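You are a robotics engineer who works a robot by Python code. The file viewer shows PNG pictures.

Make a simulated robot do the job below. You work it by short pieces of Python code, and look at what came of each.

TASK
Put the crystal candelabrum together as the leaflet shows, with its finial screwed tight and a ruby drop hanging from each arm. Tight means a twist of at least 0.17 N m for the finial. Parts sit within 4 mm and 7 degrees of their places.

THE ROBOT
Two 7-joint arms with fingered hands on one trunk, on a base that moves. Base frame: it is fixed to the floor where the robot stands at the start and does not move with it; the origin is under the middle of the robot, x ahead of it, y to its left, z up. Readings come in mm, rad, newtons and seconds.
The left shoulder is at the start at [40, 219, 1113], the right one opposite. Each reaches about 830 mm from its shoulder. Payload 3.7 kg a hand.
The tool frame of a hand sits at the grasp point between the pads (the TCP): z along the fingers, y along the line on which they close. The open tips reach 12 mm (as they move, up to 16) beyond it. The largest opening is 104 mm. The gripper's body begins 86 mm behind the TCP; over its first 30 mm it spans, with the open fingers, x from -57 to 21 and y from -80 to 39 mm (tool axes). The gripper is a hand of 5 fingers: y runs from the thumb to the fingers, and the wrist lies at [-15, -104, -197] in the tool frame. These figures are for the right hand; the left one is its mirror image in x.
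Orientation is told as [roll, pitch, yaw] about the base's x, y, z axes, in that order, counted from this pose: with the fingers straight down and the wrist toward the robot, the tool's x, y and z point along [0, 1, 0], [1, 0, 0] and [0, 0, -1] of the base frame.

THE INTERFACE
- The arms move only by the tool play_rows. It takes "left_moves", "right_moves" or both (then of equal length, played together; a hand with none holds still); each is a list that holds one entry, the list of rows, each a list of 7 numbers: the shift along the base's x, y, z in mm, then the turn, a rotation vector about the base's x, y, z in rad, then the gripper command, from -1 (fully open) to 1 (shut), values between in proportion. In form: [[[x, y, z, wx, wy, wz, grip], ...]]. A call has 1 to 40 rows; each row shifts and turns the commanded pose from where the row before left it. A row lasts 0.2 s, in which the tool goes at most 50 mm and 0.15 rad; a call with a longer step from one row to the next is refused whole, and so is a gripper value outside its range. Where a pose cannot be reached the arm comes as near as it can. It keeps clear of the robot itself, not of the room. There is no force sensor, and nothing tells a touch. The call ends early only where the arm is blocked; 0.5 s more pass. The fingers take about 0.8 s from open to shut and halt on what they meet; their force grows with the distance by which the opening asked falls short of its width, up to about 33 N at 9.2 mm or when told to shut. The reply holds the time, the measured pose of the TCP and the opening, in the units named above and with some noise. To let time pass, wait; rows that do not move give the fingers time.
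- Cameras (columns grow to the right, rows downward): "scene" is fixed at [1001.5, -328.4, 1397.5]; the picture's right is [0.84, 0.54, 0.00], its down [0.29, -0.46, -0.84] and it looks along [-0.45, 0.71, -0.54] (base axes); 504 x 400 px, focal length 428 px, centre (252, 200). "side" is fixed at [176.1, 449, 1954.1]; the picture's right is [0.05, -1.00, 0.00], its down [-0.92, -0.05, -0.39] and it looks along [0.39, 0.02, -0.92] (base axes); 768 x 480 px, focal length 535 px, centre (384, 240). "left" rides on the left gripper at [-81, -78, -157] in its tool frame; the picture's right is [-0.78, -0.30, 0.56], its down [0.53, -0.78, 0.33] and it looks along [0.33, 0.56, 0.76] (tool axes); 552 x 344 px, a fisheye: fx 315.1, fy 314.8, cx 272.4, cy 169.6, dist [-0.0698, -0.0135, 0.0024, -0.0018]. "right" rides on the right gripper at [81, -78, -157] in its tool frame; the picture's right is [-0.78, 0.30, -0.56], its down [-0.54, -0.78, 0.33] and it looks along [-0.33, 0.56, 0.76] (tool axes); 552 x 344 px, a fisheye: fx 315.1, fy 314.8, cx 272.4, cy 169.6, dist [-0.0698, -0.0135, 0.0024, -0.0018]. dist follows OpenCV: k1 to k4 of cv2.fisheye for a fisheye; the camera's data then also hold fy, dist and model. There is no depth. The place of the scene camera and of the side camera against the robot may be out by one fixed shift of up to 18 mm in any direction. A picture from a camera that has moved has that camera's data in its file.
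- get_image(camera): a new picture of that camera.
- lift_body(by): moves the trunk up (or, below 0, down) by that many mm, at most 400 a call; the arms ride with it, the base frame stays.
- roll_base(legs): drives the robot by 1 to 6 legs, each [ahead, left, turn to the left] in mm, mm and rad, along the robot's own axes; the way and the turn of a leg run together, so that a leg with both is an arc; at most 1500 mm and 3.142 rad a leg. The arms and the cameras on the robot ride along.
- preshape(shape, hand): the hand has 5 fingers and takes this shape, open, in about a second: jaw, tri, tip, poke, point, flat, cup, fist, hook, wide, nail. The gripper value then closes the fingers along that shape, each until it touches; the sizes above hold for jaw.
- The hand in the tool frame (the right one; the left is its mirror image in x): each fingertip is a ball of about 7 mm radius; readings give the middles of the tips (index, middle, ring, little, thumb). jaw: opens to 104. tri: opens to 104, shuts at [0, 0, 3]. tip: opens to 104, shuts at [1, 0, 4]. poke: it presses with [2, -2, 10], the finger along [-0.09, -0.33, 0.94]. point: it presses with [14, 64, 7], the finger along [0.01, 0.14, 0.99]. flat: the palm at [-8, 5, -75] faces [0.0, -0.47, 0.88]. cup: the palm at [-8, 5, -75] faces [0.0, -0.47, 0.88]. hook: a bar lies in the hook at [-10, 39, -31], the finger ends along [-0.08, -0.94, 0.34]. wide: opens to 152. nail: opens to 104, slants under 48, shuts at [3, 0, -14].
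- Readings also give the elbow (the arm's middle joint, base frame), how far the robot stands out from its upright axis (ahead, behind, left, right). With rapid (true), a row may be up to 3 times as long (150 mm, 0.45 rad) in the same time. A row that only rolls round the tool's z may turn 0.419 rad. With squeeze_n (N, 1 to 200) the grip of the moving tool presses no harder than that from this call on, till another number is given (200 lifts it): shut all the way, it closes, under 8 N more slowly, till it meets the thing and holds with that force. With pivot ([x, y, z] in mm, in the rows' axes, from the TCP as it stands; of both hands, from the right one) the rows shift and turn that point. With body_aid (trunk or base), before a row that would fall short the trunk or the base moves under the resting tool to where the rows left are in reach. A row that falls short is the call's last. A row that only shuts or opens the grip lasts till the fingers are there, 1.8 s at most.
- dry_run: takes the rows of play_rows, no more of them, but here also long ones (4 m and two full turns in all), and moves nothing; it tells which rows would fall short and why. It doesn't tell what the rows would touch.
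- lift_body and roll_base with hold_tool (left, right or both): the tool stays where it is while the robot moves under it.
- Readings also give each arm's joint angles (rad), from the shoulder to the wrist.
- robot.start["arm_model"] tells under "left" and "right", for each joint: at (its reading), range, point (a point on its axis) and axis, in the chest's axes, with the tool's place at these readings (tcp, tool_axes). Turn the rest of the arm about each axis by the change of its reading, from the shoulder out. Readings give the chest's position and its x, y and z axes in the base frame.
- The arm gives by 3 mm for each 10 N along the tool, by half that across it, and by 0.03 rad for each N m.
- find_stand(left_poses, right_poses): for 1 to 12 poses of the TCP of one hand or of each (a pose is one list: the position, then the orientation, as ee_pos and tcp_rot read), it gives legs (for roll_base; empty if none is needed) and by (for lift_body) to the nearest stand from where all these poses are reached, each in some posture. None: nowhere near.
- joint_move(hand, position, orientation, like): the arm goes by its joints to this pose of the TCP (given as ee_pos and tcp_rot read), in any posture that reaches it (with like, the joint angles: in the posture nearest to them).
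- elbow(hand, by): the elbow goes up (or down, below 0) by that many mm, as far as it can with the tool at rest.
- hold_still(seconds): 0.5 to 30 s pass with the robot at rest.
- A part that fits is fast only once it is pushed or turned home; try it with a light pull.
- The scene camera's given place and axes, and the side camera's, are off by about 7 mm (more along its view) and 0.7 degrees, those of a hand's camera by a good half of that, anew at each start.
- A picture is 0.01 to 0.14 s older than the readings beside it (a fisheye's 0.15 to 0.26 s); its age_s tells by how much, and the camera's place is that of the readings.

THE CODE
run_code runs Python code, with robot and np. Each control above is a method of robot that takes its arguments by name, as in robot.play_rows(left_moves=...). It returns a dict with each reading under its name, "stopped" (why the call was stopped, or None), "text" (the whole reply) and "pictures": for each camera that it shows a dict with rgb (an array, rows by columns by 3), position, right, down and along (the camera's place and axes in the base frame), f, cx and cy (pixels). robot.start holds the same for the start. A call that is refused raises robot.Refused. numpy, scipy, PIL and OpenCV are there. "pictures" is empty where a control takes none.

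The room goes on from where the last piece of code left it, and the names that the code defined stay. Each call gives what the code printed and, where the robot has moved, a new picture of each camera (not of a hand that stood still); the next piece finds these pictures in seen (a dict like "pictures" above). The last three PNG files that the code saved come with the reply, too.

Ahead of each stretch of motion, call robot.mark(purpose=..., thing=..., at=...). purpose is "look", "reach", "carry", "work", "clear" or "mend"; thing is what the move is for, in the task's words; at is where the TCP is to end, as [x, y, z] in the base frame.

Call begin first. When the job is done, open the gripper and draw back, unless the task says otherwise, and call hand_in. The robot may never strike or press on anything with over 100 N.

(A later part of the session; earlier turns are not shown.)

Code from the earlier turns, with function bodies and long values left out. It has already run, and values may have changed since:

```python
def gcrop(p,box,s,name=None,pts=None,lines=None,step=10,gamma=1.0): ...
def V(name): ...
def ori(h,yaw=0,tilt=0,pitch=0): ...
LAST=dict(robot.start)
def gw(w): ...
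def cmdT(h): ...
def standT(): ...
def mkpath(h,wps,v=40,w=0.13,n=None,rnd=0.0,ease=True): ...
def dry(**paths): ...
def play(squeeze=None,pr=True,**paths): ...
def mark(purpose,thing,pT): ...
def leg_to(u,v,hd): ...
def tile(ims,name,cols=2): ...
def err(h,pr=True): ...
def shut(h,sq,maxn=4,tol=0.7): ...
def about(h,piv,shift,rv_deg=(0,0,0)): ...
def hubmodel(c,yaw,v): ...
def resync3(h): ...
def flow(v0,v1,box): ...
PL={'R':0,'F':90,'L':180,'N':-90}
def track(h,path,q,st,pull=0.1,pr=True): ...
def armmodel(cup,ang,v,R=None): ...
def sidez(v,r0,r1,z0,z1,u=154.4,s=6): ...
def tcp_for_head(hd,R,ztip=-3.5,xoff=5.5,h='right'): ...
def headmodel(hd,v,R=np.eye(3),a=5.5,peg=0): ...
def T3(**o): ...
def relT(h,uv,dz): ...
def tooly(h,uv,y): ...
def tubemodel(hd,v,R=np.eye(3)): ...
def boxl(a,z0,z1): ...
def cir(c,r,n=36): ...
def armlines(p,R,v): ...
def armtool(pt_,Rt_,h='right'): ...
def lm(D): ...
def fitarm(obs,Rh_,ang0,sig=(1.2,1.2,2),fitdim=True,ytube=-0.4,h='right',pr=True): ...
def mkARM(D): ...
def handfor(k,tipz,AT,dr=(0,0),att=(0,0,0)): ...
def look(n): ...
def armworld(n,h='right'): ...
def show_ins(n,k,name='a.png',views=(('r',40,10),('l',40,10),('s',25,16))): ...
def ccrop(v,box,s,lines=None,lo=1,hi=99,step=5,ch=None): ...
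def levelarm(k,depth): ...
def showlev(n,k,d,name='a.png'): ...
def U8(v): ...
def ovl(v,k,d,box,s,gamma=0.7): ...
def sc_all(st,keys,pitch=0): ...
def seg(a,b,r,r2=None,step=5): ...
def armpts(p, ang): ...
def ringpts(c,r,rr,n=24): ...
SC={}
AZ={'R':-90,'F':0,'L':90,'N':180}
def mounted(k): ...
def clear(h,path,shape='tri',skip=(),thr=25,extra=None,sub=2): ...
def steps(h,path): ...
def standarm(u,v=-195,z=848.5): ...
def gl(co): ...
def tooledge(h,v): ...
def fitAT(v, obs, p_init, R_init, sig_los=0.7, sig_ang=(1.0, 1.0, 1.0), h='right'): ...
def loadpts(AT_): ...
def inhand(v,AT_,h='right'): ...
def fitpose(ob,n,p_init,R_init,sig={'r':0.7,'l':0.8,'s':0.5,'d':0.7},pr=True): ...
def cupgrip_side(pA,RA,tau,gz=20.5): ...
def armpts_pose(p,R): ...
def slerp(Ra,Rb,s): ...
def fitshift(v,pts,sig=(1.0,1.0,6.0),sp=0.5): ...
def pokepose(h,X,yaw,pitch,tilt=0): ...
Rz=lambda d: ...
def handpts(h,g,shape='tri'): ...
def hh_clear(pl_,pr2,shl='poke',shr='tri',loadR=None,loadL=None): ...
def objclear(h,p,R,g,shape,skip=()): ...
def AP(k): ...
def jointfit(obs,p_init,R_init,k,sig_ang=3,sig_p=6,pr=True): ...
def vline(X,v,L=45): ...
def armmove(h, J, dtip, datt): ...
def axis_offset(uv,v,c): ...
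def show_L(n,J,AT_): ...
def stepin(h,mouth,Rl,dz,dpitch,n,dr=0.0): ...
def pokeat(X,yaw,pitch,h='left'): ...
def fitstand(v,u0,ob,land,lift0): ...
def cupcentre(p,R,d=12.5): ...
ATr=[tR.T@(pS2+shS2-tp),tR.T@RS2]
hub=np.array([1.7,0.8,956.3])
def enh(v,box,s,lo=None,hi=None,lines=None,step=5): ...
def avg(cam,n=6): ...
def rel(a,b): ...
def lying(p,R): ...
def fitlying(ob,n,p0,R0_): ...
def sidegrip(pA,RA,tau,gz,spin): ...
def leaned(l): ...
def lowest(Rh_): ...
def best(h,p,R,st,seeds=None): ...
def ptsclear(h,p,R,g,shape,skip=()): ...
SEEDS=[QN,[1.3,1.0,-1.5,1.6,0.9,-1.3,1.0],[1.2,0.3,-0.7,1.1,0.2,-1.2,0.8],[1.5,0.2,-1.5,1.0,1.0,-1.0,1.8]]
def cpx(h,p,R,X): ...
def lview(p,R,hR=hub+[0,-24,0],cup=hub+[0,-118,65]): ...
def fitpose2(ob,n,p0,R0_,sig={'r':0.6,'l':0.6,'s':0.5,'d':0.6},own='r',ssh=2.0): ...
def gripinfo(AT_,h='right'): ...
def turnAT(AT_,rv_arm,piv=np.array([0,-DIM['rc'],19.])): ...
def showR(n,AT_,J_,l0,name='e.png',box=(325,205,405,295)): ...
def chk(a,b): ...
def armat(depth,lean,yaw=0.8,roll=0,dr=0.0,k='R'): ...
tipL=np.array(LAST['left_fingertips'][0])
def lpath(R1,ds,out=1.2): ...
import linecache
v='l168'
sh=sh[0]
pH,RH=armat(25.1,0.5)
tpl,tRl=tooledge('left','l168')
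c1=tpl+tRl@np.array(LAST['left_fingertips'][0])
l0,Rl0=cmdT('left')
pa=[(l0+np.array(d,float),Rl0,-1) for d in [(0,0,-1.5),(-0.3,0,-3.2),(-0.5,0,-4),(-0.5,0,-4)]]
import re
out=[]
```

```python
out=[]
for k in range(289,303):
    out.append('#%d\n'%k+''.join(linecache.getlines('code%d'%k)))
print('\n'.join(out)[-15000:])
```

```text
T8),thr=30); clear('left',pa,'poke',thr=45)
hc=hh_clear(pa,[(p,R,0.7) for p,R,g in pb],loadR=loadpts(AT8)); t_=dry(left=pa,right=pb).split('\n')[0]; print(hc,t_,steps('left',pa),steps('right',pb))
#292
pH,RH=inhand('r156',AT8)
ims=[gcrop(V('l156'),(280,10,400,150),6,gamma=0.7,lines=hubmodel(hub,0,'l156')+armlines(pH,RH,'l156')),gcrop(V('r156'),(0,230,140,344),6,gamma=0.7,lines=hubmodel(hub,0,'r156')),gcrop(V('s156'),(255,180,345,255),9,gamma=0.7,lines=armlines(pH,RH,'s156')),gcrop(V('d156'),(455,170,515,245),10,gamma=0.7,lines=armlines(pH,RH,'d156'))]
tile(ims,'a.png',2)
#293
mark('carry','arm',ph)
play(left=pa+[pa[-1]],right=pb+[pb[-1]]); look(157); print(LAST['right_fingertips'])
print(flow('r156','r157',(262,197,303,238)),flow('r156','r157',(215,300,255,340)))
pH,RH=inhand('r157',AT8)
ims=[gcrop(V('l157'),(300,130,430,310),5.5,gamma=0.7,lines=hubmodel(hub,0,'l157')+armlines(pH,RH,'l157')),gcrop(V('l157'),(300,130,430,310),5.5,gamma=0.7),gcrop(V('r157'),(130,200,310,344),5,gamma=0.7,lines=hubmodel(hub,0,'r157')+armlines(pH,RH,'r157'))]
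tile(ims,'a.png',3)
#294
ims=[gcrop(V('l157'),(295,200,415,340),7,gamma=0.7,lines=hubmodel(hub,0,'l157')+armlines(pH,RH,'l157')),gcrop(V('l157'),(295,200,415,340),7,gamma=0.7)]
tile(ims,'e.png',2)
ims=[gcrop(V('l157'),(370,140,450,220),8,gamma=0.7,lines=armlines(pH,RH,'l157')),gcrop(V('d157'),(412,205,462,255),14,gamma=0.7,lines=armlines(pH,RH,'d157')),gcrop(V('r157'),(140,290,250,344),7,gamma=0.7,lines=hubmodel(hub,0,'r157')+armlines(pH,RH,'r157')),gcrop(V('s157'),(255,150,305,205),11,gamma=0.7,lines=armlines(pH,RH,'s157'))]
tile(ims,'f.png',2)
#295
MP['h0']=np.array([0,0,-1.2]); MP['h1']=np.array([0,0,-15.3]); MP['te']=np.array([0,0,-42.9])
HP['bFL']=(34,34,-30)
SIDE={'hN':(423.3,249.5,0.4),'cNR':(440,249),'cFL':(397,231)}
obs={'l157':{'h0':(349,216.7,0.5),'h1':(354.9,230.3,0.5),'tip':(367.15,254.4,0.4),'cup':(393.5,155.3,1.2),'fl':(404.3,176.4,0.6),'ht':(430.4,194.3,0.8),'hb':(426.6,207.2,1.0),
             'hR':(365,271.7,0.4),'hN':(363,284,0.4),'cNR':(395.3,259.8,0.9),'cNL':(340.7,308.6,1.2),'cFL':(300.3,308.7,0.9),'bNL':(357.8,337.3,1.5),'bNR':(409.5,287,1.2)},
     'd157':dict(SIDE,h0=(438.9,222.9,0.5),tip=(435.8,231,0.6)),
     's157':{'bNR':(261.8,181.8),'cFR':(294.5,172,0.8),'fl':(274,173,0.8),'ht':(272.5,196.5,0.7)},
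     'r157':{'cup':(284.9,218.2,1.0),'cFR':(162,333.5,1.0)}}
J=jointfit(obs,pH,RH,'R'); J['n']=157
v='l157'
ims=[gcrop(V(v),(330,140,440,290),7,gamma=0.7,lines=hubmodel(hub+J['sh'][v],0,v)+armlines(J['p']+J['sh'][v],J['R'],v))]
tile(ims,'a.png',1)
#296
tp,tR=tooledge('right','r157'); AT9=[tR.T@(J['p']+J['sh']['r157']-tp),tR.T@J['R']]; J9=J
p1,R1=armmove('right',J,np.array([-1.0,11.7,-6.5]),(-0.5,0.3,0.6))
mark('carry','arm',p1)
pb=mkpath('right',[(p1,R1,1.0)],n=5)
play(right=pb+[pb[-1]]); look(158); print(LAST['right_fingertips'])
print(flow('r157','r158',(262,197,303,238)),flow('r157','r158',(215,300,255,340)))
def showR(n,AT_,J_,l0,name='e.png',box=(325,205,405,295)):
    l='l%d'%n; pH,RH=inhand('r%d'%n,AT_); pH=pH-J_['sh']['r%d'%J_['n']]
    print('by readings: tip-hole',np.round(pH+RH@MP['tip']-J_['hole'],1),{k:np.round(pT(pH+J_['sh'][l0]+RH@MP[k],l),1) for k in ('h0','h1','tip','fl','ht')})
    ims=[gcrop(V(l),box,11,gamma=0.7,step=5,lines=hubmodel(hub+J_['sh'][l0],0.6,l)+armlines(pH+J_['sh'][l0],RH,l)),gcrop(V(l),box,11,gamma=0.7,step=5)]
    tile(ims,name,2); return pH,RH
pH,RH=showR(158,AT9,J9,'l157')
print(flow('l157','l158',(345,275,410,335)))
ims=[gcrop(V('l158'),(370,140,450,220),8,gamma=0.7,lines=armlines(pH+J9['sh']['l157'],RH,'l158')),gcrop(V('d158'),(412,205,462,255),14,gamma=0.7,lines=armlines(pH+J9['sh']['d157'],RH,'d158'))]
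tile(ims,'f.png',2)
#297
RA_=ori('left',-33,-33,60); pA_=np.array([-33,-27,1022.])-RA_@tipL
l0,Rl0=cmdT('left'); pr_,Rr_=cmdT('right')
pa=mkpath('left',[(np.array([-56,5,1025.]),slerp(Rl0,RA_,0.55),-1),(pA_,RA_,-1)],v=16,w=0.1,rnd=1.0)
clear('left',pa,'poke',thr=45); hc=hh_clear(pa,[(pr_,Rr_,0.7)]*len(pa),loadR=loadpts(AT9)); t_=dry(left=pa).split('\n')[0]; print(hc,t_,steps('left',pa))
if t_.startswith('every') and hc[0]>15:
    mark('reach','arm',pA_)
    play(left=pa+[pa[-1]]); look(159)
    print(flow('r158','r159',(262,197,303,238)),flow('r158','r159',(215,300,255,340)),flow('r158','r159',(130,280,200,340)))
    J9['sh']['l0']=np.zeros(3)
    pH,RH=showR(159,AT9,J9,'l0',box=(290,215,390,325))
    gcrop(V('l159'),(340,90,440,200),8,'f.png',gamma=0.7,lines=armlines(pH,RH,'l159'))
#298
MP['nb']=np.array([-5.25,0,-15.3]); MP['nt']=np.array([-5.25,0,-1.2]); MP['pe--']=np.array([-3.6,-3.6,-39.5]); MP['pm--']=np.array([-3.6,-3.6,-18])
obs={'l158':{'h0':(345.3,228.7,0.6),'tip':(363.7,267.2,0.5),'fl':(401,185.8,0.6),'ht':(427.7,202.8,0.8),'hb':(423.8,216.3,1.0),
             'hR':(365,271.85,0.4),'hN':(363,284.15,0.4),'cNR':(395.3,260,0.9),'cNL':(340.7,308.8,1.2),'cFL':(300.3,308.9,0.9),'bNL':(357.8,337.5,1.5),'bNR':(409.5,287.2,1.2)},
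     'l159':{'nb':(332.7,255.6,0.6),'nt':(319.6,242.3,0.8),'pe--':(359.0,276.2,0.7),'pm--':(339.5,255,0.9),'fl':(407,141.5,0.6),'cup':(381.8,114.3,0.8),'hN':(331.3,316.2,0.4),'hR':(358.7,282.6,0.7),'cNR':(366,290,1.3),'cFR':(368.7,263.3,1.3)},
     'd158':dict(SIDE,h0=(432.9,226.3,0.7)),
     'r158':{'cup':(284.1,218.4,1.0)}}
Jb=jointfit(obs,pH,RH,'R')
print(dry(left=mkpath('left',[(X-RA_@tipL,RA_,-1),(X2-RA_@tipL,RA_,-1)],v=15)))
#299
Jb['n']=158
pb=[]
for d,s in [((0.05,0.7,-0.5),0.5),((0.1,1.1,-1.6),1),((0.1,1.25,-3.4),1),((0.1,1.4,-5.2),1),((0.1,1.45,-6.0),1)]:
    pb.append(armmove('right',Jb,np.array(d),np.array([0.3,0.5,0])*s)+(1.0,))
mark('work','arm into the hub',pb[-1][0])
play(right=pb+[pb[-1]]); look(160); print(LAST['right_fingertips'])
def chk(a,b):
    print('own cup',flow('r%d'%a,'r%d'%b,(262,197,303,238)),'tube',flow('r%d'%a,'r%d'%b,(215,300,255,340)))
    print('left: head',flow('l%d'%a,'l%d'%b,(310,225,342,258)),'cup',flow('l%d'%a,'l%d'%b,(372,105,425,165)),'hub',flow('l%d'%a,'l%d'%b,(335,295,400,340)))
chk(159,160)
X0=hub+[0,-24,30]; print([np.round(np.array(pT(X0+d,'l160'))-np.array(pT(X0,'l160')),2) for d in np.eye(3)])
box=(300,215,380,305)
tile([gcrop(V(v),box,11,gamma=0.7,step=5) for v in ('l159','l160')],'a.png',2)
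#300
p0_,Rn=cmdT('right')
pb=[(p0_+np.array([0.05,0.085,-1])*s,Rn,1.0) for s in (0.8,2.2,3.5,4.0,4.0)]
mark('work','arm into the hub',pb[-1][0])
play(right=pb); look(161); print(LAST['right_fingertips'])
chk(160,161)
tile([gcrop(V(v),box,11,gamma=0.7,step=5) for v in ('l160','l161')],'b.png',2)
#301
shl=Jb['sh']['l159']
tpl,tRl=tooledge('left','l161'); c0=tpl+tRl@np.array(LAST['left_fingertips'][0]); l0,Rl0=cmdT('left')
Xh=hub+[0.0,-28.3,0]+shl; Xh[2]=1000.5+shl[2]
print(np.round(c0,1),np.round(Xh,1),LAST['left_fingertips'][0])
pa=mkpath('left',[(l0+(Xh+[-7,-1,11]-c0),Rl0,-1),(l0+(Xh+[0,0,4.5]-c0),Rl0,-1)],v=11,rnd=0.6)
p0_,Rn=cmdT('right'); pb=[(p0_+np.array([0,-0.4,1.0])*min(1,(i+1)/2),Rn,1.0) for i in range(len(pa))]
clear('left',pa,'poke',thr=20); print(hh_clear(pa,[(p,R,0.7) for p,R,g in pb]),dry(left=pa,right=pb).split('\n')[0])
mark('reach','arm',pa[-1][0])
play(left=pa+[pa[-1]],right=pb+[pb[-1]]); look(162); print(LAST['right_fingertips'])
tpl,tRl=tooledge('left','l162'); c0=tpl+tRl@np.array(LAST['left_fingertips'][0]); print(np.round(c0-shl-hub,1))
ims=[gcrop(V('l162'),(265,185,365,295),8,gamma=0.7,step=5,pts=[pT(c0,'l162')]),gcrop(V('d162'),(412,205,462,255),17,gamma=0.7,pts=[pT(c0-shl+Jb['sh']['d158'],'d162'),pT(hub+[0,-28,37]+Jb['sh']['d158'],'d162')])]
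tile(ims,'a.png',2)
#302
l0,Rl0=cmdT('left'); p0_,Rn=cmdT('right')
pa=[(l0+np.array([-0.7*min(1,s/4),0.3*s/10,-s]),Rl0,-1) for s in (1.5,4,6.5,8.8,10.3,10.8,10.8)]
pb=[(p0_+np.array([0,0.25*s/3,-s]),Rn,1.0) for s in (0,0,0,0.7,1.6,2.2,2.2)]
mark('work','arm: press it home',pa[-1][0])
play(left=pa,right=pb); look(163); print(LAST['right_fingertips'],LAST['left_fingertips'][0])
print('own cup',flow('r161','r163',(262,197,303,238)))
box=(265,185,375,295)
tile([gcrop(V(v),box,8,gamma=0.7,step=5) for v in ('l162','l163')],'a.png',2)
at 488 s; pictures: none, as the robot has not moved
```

```python
print(PL,AZ)
print(ATr)
phN,RhN=handfor('N',5,ATr,att=(3,0,0)); print(phN,np.round(RhN,2))
Rpts=np.vstack([np.c_[a[:,:3]@RhN.T+phN,a[:,3]] for a in handpts('right',0.55,'tri').values()])
Lpts=loadpts(ATr); Lpts=np.c_[Lpts[:,:3]@RhN.T+phN,Lpts[:,3]]
Lpts=Lpts[Lpts[:,0]<-50]
HL=handpts('left',-1,'poke'); HLa=np.vstack(list(HL.values()))
env=np.vstack([SC[k] for k in ('finial','crystal','hub','armL','armR','armF')])
def mind(W,B): return (np.linalg.norm(W[:,None,:3]-B[None,:,:3],axis=2)-W[:,3][:,None]-B[:,3][None]).min()
res=[]
for yaw in range(-140,-9,10):
  for tilt in range(-50,21,10):
    for pitch in range(10,80,10):
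        R=ori('left',yaw,tilt,pitch); c=[]
        for z in (1005,978):
            p=np.array([hub[0]-26.5,hub[1],z])-R@tipL
            W=np.c_[HLa[:,:3]@R.T+p,HLa[:,3]]; W=W[np.linalg.norm(W[:,:3]-(p+R@tipL),axis=1)>16]
            c.append((mind(W,env),mind(W,Rpts+[0,0,z-1005,0]),mind(W,Lpts+[0,0,z-1005,0])))
        c=np.min(c,0); fd=R@np.array([0.09,-0.33,0.94])
        if c.min()>2: res.append((yaw,tilt,pitch,np.round(c).tolist(),round(np.degrees(np.arccos(-fd[2]))),np.round(p+R@[-81,-78,-157]).tolist()))
for r_ in sorted(res,key=lambda t:t[4])[:45]: print(r_)
```

```text
{'R': 0, 'F': 90, 'L': 180, 'N': -90} {'R': -90, 'F': 0, 'L': 90, 'N': 180}
[array([-0.67, 90.33, 37.26]), array([[-1.  ,  0.02,  0.03],
       [ 0.02,  0.99,  0.15],
       [-0.03,  0.15, -0.99]])]
[-120.41    2.5  1019.76] [[ 0.02  0.98  0.2 ]
 [ 1.   -0.02  0.03]
 [ 0.03  0.2  -0.98]]
(-60, 0, 40, [3.0, 34.0, 23.0], 21, [-175.0, 103.0, 1050.0])
(-50, 0, 40, [3.0, 24.0, 23.0], 21, [-190.0, 75.0, 1050.0])
(-40, 0, 40, [3.0, 10.0, 22.0], 21, [-201.0, 45.0, 1050.0])
(-60, -10, 40, [4.0, 17.0, 22.0], 25, [-193.0, 81.0, 1038.0])
(-50, -10, 40, [4.0, 6.0, 22.0], 25, [-204.0, 50.0, 1038.0])
(-80, -20, 40, [2.0, 17.0, 20.0], 30, [-176.0, 116.0, 1022.0])
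(-70, -20, 40, [6.0, 9.0, 20.0], 30, [-194.0, 88.0, 1022.0])
(-70, 0, 50, [4.0, 43.0, 22.0], 31, [-158.0, 137.0, 1021.0])
(-60, 0, 50, [4.0, 34.0, 22.0], 31, [-180.0, 112.0, 1021.0])
(-60, 10, 50, [2.0, 47.0, 24.0], 31, [-159.0, 133.0, 1028.0])
(-50, 0, 50, [4.0, 24.0, 21.0], 31, [-197.0, 83.0, 1021.0])
(-50, 10, 50, [3.0, 40.0, 23.0], 31, [-180.0, 108.0, 1028.0])
(-40, 0, 50, [5.0, 13.0, 19.0], 31, [-208.0, 52.0, 1021.0])
(-40, 10, 50, [3.0, 30.0, 22.0], 31, [-196.0, 80.0, 1028.0])
(-30, 10, 50, [4.0, 18.0, 19.0], 31, [-207.0, 49.0, 1028.0])
(-20, 10, 50, [5.0, 5.0, 15.0], 31, [-213.0, 16.0, 1028.0])
(-80, -10, 50, [4.0, 38.0, 21.0], 33, [-157.0, 141.0, 1010.0])
(-70, -10, 50, [5.0, 28.0, 21.0], 33, [-179.0, 116.0, 1010.0])
(-60, -10, 50, [6.0, 18.0, 20.0], 33, [-197.0, 87.0, 1010.0])
(-50, -10, 50, [6.0, 7.0, 19.0], 33, [-209.0, 56.0, 1010.0])
(-30, 20, 50, [3.0, 29.0, 23.0], 33, [-196.0, 77.0, 1032.0])
(-20, 20, 50, [4.0, 17.0, 18.0], 33, [-207.0, 46.0, 1032.0])
(-10, 20, 50, [4.0, 5.0, 14.0], 33, [-212.0, 14.0, 1032.0])
(-90, -20, 50, [5.0, 32.0, 19.0], 37, [-154.0, 146.0, 997.0])
(-80, -20, 50, [7.0, 23.0, 19.0], 37, [-177.0, 122.0, 997.0])
(-70, -20, 50, [7.0, 12.0, 19.0], 37, [-196.0, 93.0, 997.0])
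(-60, 0, 60, [5.0, 36.0, 21.0], 41, [-182.0, 116.0, 990.0])
(-50, 0, 60, [6.0, 25.0, 20.0], 41, [-200.0, 87.0, 990.0])
(-50, 10, 60, [5.0, 40.0, 21.0], 41, [-184.0, 113.0, 995.0])
(-40, 0, 60, [7.0, 13.0, 16.0], 41, [-212.0, 55.0, 990.0])
(-40, 10, 60, [5.0, 29.0, 20.0], 41, [-201.0, 83.0, 995.0])
(-30, 10, 60, [6.0, 17.0, 16.0], 41, [-213.0, 51.0, 995.0])
(-20, 10, 60, [7.0, 5.0, 11.0], 41, [-219.0, 18.0, 995.0])
(-100, -30, 50, [6.0, 28.0, 18.0], 42, [-149.0, 151.0, 981.0])
(-90, -30, 50, [8.0, 19.0, 17.0], 42, [-173.0, 128.0, 981.0])
(-80, -30, 50, [8.0, 7.0, 17.0], 42, [-193.0, 100.0, 981.0])
(-80, -10, 60, [3.0, 40.0, 20.0], 42, [-157.0, 144.0, 982.0])
(-70, -10, 60, [6.0, 32.0, 20.0], 42, [-180.0, 119.0, 982.0])
(-60, -10, 60, [7.0, 21.0, 19.0], 42, [-198.0, 90.0, 982.0])
(-50, -10, 60, [7.0, 9.0, 16.0], 42, [-211.0, 59.0, 982.0])
(-40, 20, 60, [4.0, 40.0, 22.0], 42, [-185.0, 110.0, 998.0])
(-30, 20, 60, [5.0, 31.0, 21.0], 42, [-202.0, 81.0, 998.0])
(-20, 20, 60, [6.0, 21.0, 15.0], 42, [-213.0, 49.0, 998.0])
(-10, 20, 60, [7.0, 8.0, 10.0], 42, [-218.0, 15.0, 998.0])
(-100, -40, 40, [4.0, 8.0, 15.0], 44, [-167.0, 134.0, 982.0])
at 488 s; pictures: none, as the robot has not moved
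```

```python
Rc=ori('right',90,0,10)
RP=ori('left',-57,-2,42)
poses={'a1':('right',np.array([-98,-289.5,871.]),Rc),'a1up':('right',np.array([-98,-289.5,915.]),Rc),'N':('right',phN,RhN),'Nup':('right',phN+[-20,0,40],RhN),
       'poke':('left',np.array([-25,1,978.])-RP@tipL,RP),'pokeup':('left',np.array([-45,20,1025.])-RP@tipL,RP),'view':('left',np.array([-50,60,1040.]),ori('left',-85,-2,35))}
import itertools,time
t0=time.time(); out=[]
for u_,v_,hd in itertools.product((-520,-570,-620),(-50,50,150,250),(-30,-15,0)):
    st=(u_,v_,1157,hd); sc={k:best(h,p,R,st,seeds=SEEDS[:3])[0][0] for k,(h,p,R) in poses.items() if k in('a1','N','poke','view')}
    out.append((min(sc.values()),st,sc))
for o in sorted(out,key=lambda t:-t[0])[:14]: print(o)
print(time.time()-t0,LAST['stands out'],LAST['right_joint angles'],LAST['right_elbow'])
```

```text
(0.39, (-620, 50, 1157, 0), {'a1': 0.42, 'N': 0.39, 'poke': 0.95, 'view': 0.84})
(0.38, (-570, 50, 1157, -15), {'a1': 0.38, 'N': 0.44, 'poke': 0.5, 'view': 0.74})
(0.35, (-620, -50, 1157, 0), {'a1': 0.62, 'N': 0.35, 'poke': 0.93, 'view': 0.72})
(0.32, (-520, 50, 1157, -15), {'a1': 0.48, 'N': 0.34, 'poke': 0.32, 'view': 0.52})
(0.31, (-570, -50, 1157, -15), {'a1': 0.57, 'N': 0.31, 'poke': 0.49, 'view': 0.79})
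(0.3, (-520, -50, 1157, -15), {'a1': 0.66, 'N': 0.31, 'poke': 0.3, 'view': 0.59})
(0.3, (-570, 50, 1157, 0), {'a1': 0.54, 'N': 0.3, 'poke': 0.74, 'view': 0.88})
(0.29, (-620, -50, 1157, -15), {'a1': 0.47, 'N': 0.29, 'poke': 0.69, 'view': 0.69})
(0.27, (-570, -50, 1157, 0), {'a1': 0.73, 'N': 0.27, 'poke': 0.7, 'view': 0.71})
(0.23, (-520, -50, 1157, 0), {'a1': 0.77, 'N': 0.23, 'poke': 0.5, 'view': 0.77})
(0.21, (-520, 150, 1157, -15), {'a1': 0.24, 'N': 0.21, 'poke': 0.45, 'view': 0.57})
(0.17, (-570, 150, 1157, 0), {'a1': 0.29, 'N': 0.17, 'poke': 0.75, 'view': 0.76})
(0.15, (-520, 50, 1157, 0), {'a1': 0.65, 'N': 0.15, 'poke': 0.53, 'view': 0.76})
(0.13, (-520, 50, 1157, -30), {'a1': 0.33, 'N': 0.41, 'poke': 0.13, 'view': 0.34})
7.0422375202178955 [687.0, 353.0, 304.0, 275.0] [1.621, -0.014, -1.354, 0.953, 0.817, -1.749, 1.834] [361.0, 169.5, 1169.8]
at 488 s; pictures: none, as the robot has not moved
```

```python
S0=standT(); S1=(-600,50,1157,-7)
def ride(p,R,Sa,Sb):
    D=Rz(Sb[3]-Sa[3]); return np.r_[(np.array([Sb[0],Sb[1],0])+D@(np.array(p,float)-[Sa[0],Sa[1],0]))[:2],p[2]],D@R
pl,Rl_=ride(np.array([-125,135,1070.]),ori('left',-62,-2,38),S1,S0)
pr,Rr_=ride(np.array([-92,-275,1010.]),ori('right',55,0,6),S1,S0)
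print(np.round(pl),np.round(pr))
l0,Rl0=cmdT('left'); r0,Rr0=cmdT('right')
pa=mkpath('left',[(l0+[-14,-3,24],Rl0,-1),(np.array([-62,-22,1030.]),slerp(Rl0,Rl_,0.15),-1),(np.array([-85,45,1065.]),slerp(Rl0,Rl_,0.65),-1),(pl,Rl_,-1)],v=26,w=0.12,rnd=0.8)
pb=mkpath('right',[(r0+[-10,-40,15],slerp(Rr0,Rr_,0.15),gw(44)),(pr,Rr_,gw(42))],v=30,w=0.14,rnd=0.8)
clear('left',pa,'poke',thr=30); clear('right',pb,thr=40)
N=max(len(pa),len(pb)); print(hh_clear(pa+[pa[-1]]*(N-len(pa)),pb+[pb[-1]]*(N-len(pb))),steps('left',pa),steps('right',pb)); print(dry(left=pa,right=pb))
print(leg_to(S1[0],S1[1],S1[3]))
```

```text
[ -57.  110. 1070.] [-214. -270. 1010.]
left 16 rows; close: {'finial': (11.6, 'folded', 1), 'crystal': (4.3, 'index', 1), 'hub': (11.8, 'index', 1), 'armF': (26.8, 'index', 1), 'armR': (-4.4, 'index', 1)}
right 17 rows; close: {'armR': (34.9, 'thumb', 1)}
(66.2, 'index', 'thumb', 0) (24.6, 0.117) (19.0, 0.134)
every row is in reach
left fingertips at the last pose, as now bent (base frame): [[523.0, 479.0, 1068.0], [515.0, 517.0, 1104.0], [526.0, 530.0, 1109.0], [534.0, 541.0, 1114.0], [504.0, 506.0, 1100.0]]
right fingertips at the last pose, as now bent (base frame): [[547.0, 101.0, 1010.0], [561.0, 91.0, 1009.0], [548.0, 47.0, 1064.0], [557.0, 39.0, 1071.0], [518.0, 49.0, 1004.0]]
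[-4.163012879380723, -218.49047244660503, 0.474177948351002]
at 488 s; pictures: scene, side
```

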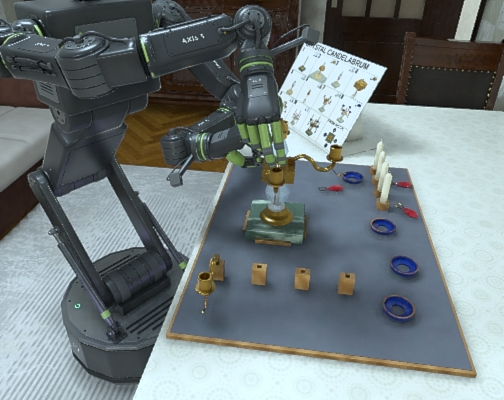

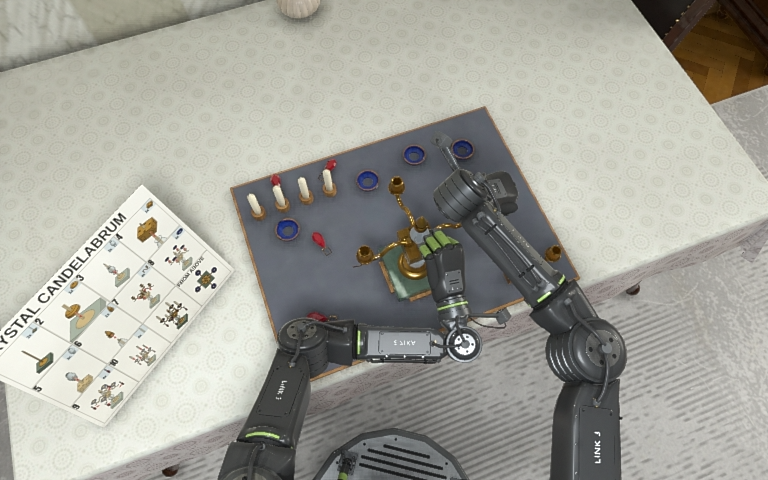

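```python
mark('clear','arm',pl)
play(left=pa,right=pb)
mark('reach','last arm',np.array([-92,-275,1010.]))
r=robot.roll_base(legs=[leg_to(S1[0],S1[1],S1[3])]); LAST.update(r); print(r['stopped'],standT())
resync3('left'); resync3('right'); look(170); err('left'); err('right')
print(cmdT('left')[0],cmdT('right')[0])
```

```text
t=492.4 left T [ -56.66  109.97 1068.8 ] d [-0.07 -0.33 -1.2 ] drot [0.13 0.13 0.18] w 0.0 q [ 1.21  1.29 -1.14  2.15  1.74 -0.39 -0.25] elb [-112.  602. 1118.] chest 1156.5
t=492.4 right T [-216.27 -269.87 1010.3 ] d [-1.83 -0.33  0.3 ] drot [ 0.24 -0.34 -0.06] w 41.8 q [ 1.34  0.99 -1.1   1.44  1.88 -1.23 -0.7 ] elb [-597. -270. 1118.] chest 1156.5
None (np.float64(-597.5968096150111), np.float64(46.70742058774357), np.float64(1156.2), np.float64(-6.551829453379071))
left cam-based TCP [-122.85  136.37 1067.42] err [ 1.51  0.78 -1.23] [-0.02 -0.04  0.07]
right cam-based TCP [ -88.17 -276.74 1010.37] err [ 1.03 -1.63  0.6 ] [ 0.02 -0.11 -0.04]
[-124.37  135.59 1068.65] [ -89.2  -275.11 1009.77]
at 495 s; pictures: scene, right, left, side
```

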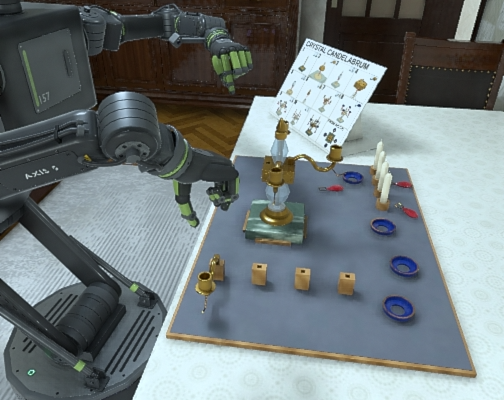

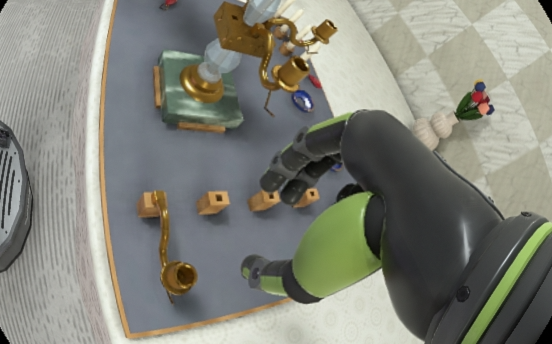

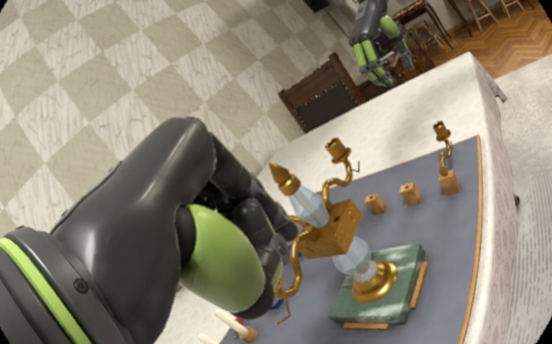

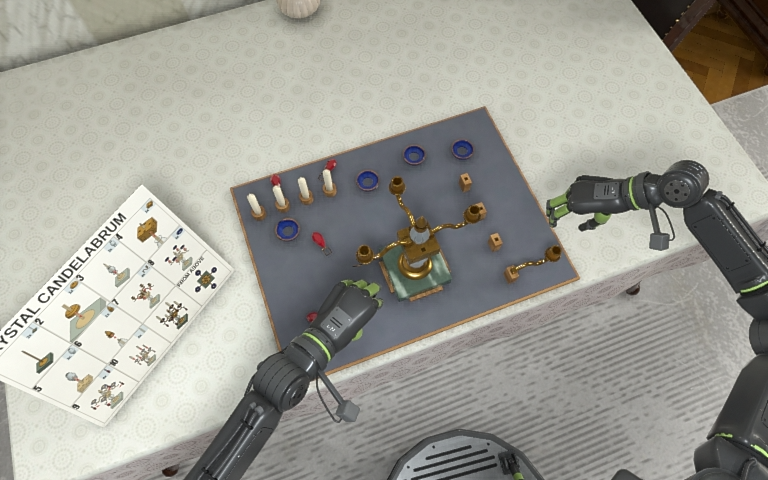

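```python
g=gw(42)
cupc=np.array([-97.6,-289,879.])
prec=cupc+np.array([0,0,-12])-3.5*Rc[:,2]-40*Rc[:,2]
pb=mkpath('right',[(prec,Rc,g)],v=22,w=0.12)
clear('right',pb,thr=30); t_=dry(right=pb).split('\n')[0]; print(t_)
if t_.startswith('every'):
    mark('reach','last arm',prec)
    play(right=pb+[pb[-1]]); look(171); err('right')
    p,R=standarm(-97.6)
    tile([gcrop(V('r171'),(190,110,330,290),6,lines=armlines(p,R,'r171'),gamma=0.8),gcrop(V('r171'),(190,110,330,290),6,gamma=0.8)],'a.png')
```

```text
right 8 rows; close: {'arm1': (26.2, 'index', 8)}
every row is in reach
t=497.5 right T [ -95.41 -295.83  908.8 ] d [ 2.19  0.72 -1.04] drot [0.2  0.17 0.08] w 41.8 q [ 1.23  0.73 -1.06  0.87  2.03 -1.64 -1.58] elb [-376. -397. 1074.] chest 1156.9
right cam-based TCP [ -95.79 -297.16  910.1 ] err [ 1.81 -0.61  0.26] [ 0.3  -0.   -0.02]
at 498 s; pictures: scene, right, side, a.png
```

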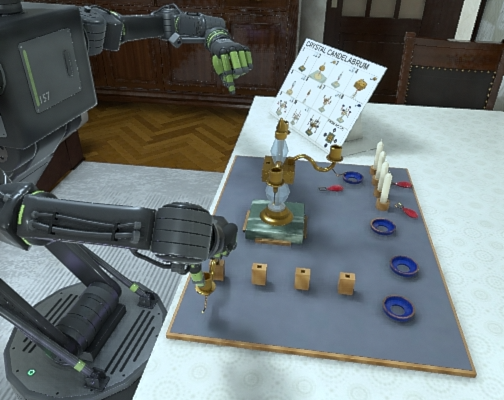

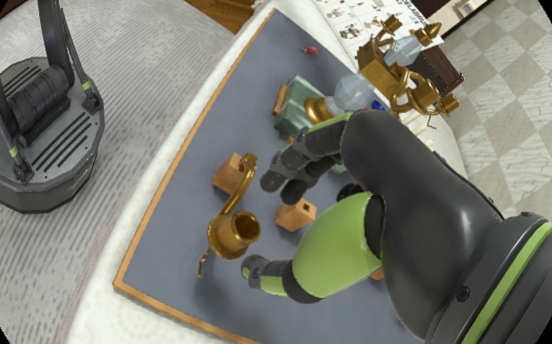

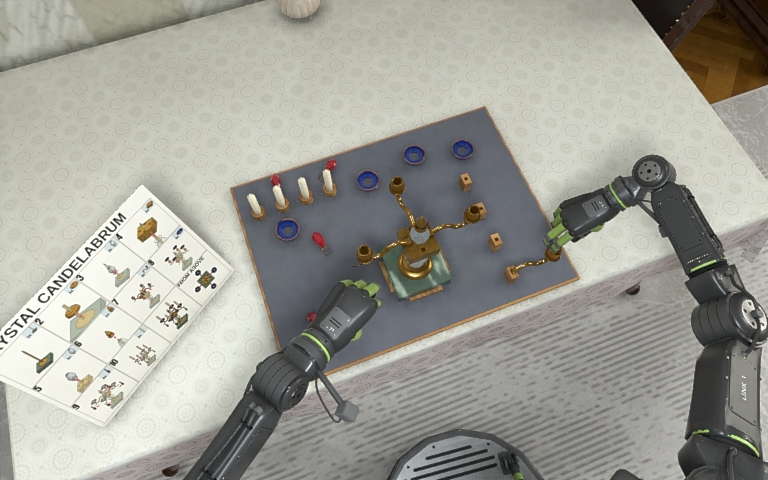

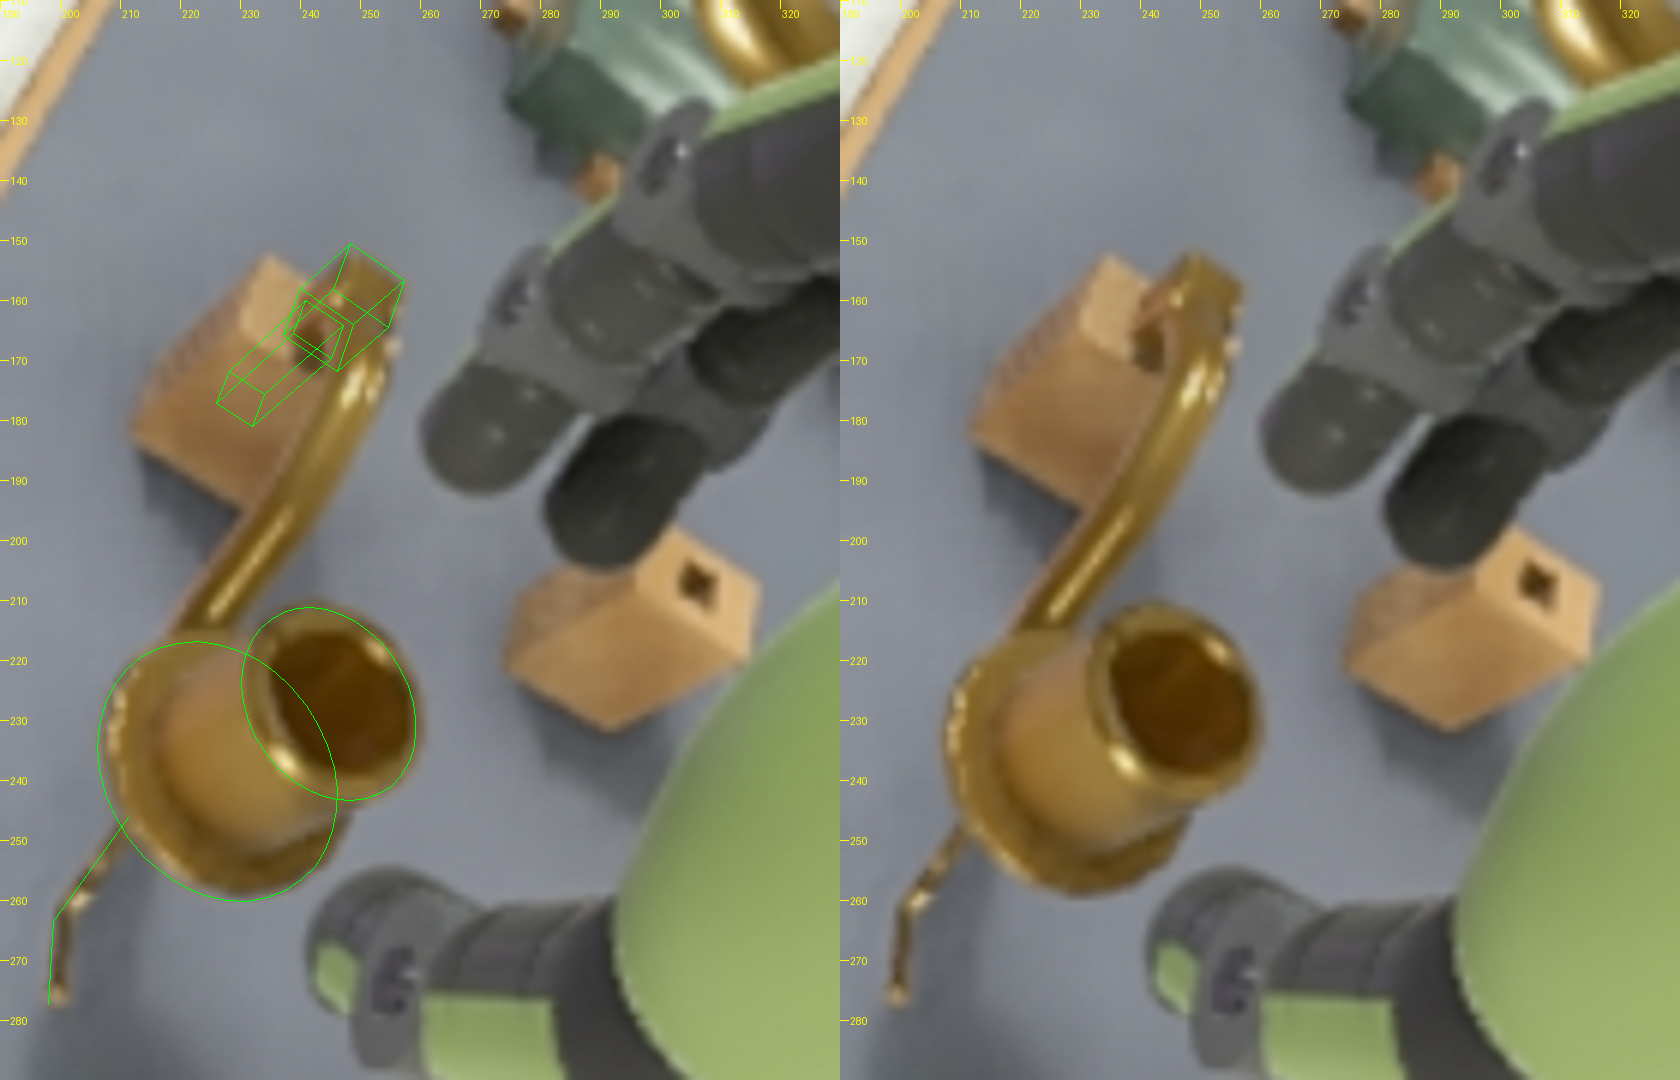

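```python
pS,RS,shS=fitstand('r171',-97.6,{'cup':(246,226.5),'fl':(227.5,237.3),'head':(250,159),'ht':(199.2,276)},[((-13.6,-195.4,833),(306.2,207))],0)
tp,tR=tooledge('right','r171'); p0_,Rn=cmdT('right')
G=cupcentre(pS+shS,RS,13.5)
tgt=p0_+(G-3.5*tR[:,2]-tp); print(np.round(tgt-p0_,1))
mark('reach','last arm',tgt)
pb=mkpath('right',[(tgt,Rn,gw(36))],v=11)
play(right=pb+[pb[-1]])
look(172); err('right'); print(LAST['right_fingertips'])
tile([gcrop(V('r172'),(210,115,330,290),6,lines=armlines(pS+shS,RS,'r172'),gamma=0.8),gcrop(V('r128'),(210,115,330,290),6,gamma=0.8)],'a.png')
```

```text
[-2.89 -1.06  0.39 -0.02  1.37  2.51 -1.65] [-0.1 -0.5  0.   0.5  1.2 -0.1 -0.5  1.2 -0.7 -1.  -1.  -1.5  0.2 -0.   0.5  1.  -0.7]
[ -0.3  10.7 -43. ]
t=499.2 right T [ -97.1  -287.03  865.5 ] d [ 0.76 -1.17 -1.39] drot [0.2  0.17 0.08] w 35.4 q [ 1.18  0.72 -1.12  0.85  2.05 -1.56 -1.64] elb [-375. -395. 1059.] chest 1154.4
right cam-based TCP [ -95.91 -286.52  865.53] err [ 1.94 -0.66 -1.35] [0.16 0.01 0.05]
[[9.0, 24.4, 4.2], [-9.3, 25.4, 4.0], [-24.5, -7.1, -55.8], [-37.4, -7.8, -62.4], [-0.1, -25.6, 3.0]]
at 499 s; pictures: scene, right, side, a.png
```

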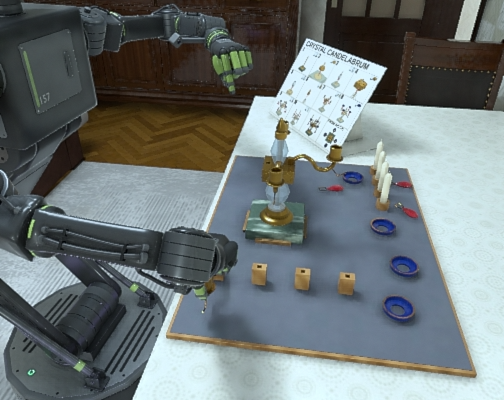

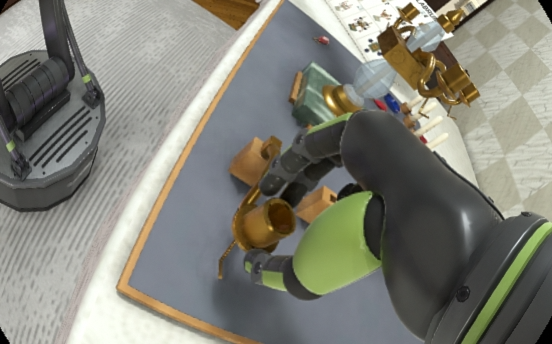

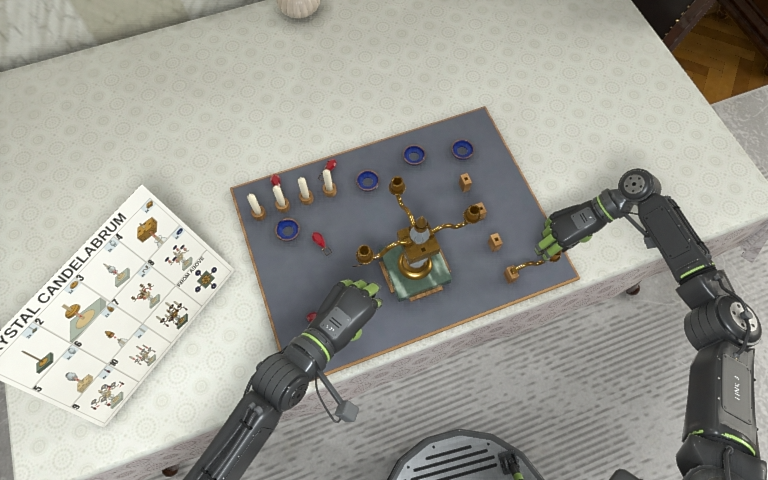

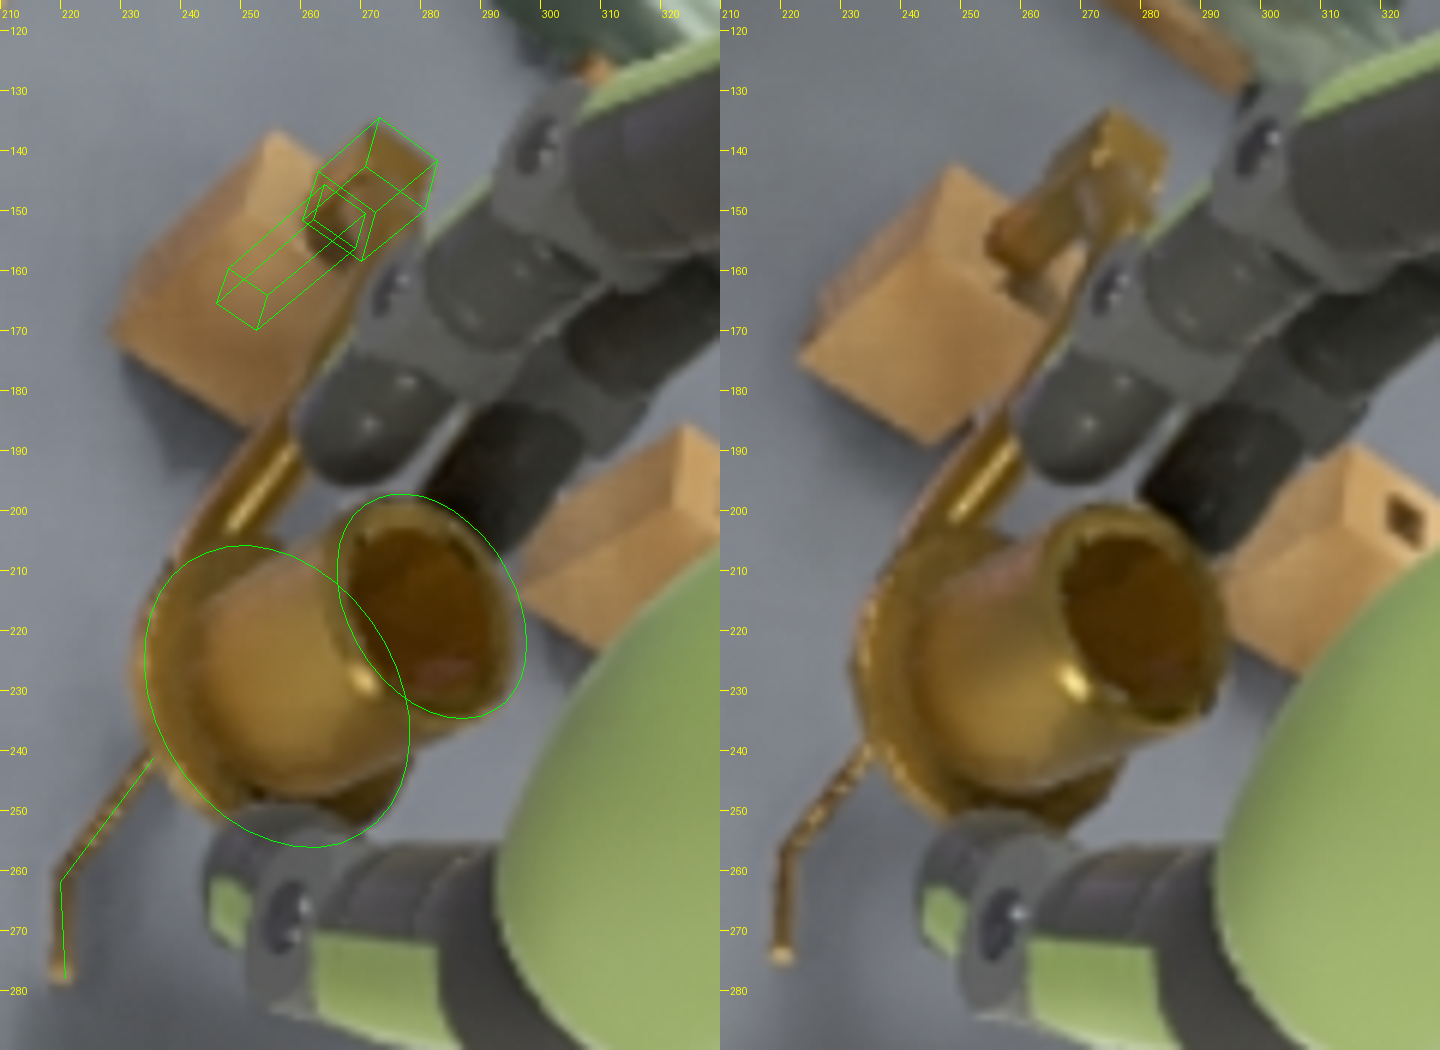

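```python
shut('right',24)
look(173)
p0_,Rn=cmdT('right')
piv=p0_+3.5*Rn[:,2]; pivE=piv.copy()
pb=[]
for dz,a_ in [(0,2),(0.5,3.5),(2.5,4),(5,4),(5,4)]:
    p,R=about('right',piv,(0,0,dz),(a_,0,0))[:2]; pb.append((p,R,1.0))
mark('carry','last arm',pb[-1][0])
play(right=pb)
look(174); err('right'); print(LAST['right_fingertips'])
tile([gcrop(V(v),(210,115,320,285),6,gamma=0.8) for v in ('r173','r174','r130')],'a.png',3)
```

```text
widths [16.9, 16.0, 14.7, 15.6] [[9.3, 15.7, 3.6], [-8.4, 10.3, 3.4], [-24.9, -5.2, -66.3], [-37.6, -5.4, -71.0], [0.0, -16.9, 1.3]]
t=502.8 right T [ -97.02 -286.63  865.7 ] d [ 0.83 -0.77 -1.19] drot [0.03 0.11 0.07] w 15.6 q [ 1.18  0.72 -1.12  0.85  2.05 -1.56 -1.64] elb [-375. -394. 1060.] chest 1154.4
t=504.0 right T [ -97.48 -287.63  870.9 ] d [ 0.37 -1.53 -0.93] drot [-0.71  0.   -0.07] w 14.3 q [ 1.17  0.71 -1.09  0.81  2.09 -1.59 -1.67] elb [-374. -393. 1058.] chest 1154.3
right cam-based TCP [ -96.86 -287.89  869.58] err [ 1.   -1.79 -2.26] [-0.53 -0.07 -0.07]
[[9.3, 15.7, 3.6], [-8.4, 9.8, 3.6], [-24.9, -5.2, -66.3], [-37.6, -5.4, -71.0], [0.0, -16.9, 1.3]]
at 504 s; pictures: scene, right, side, a.png
```

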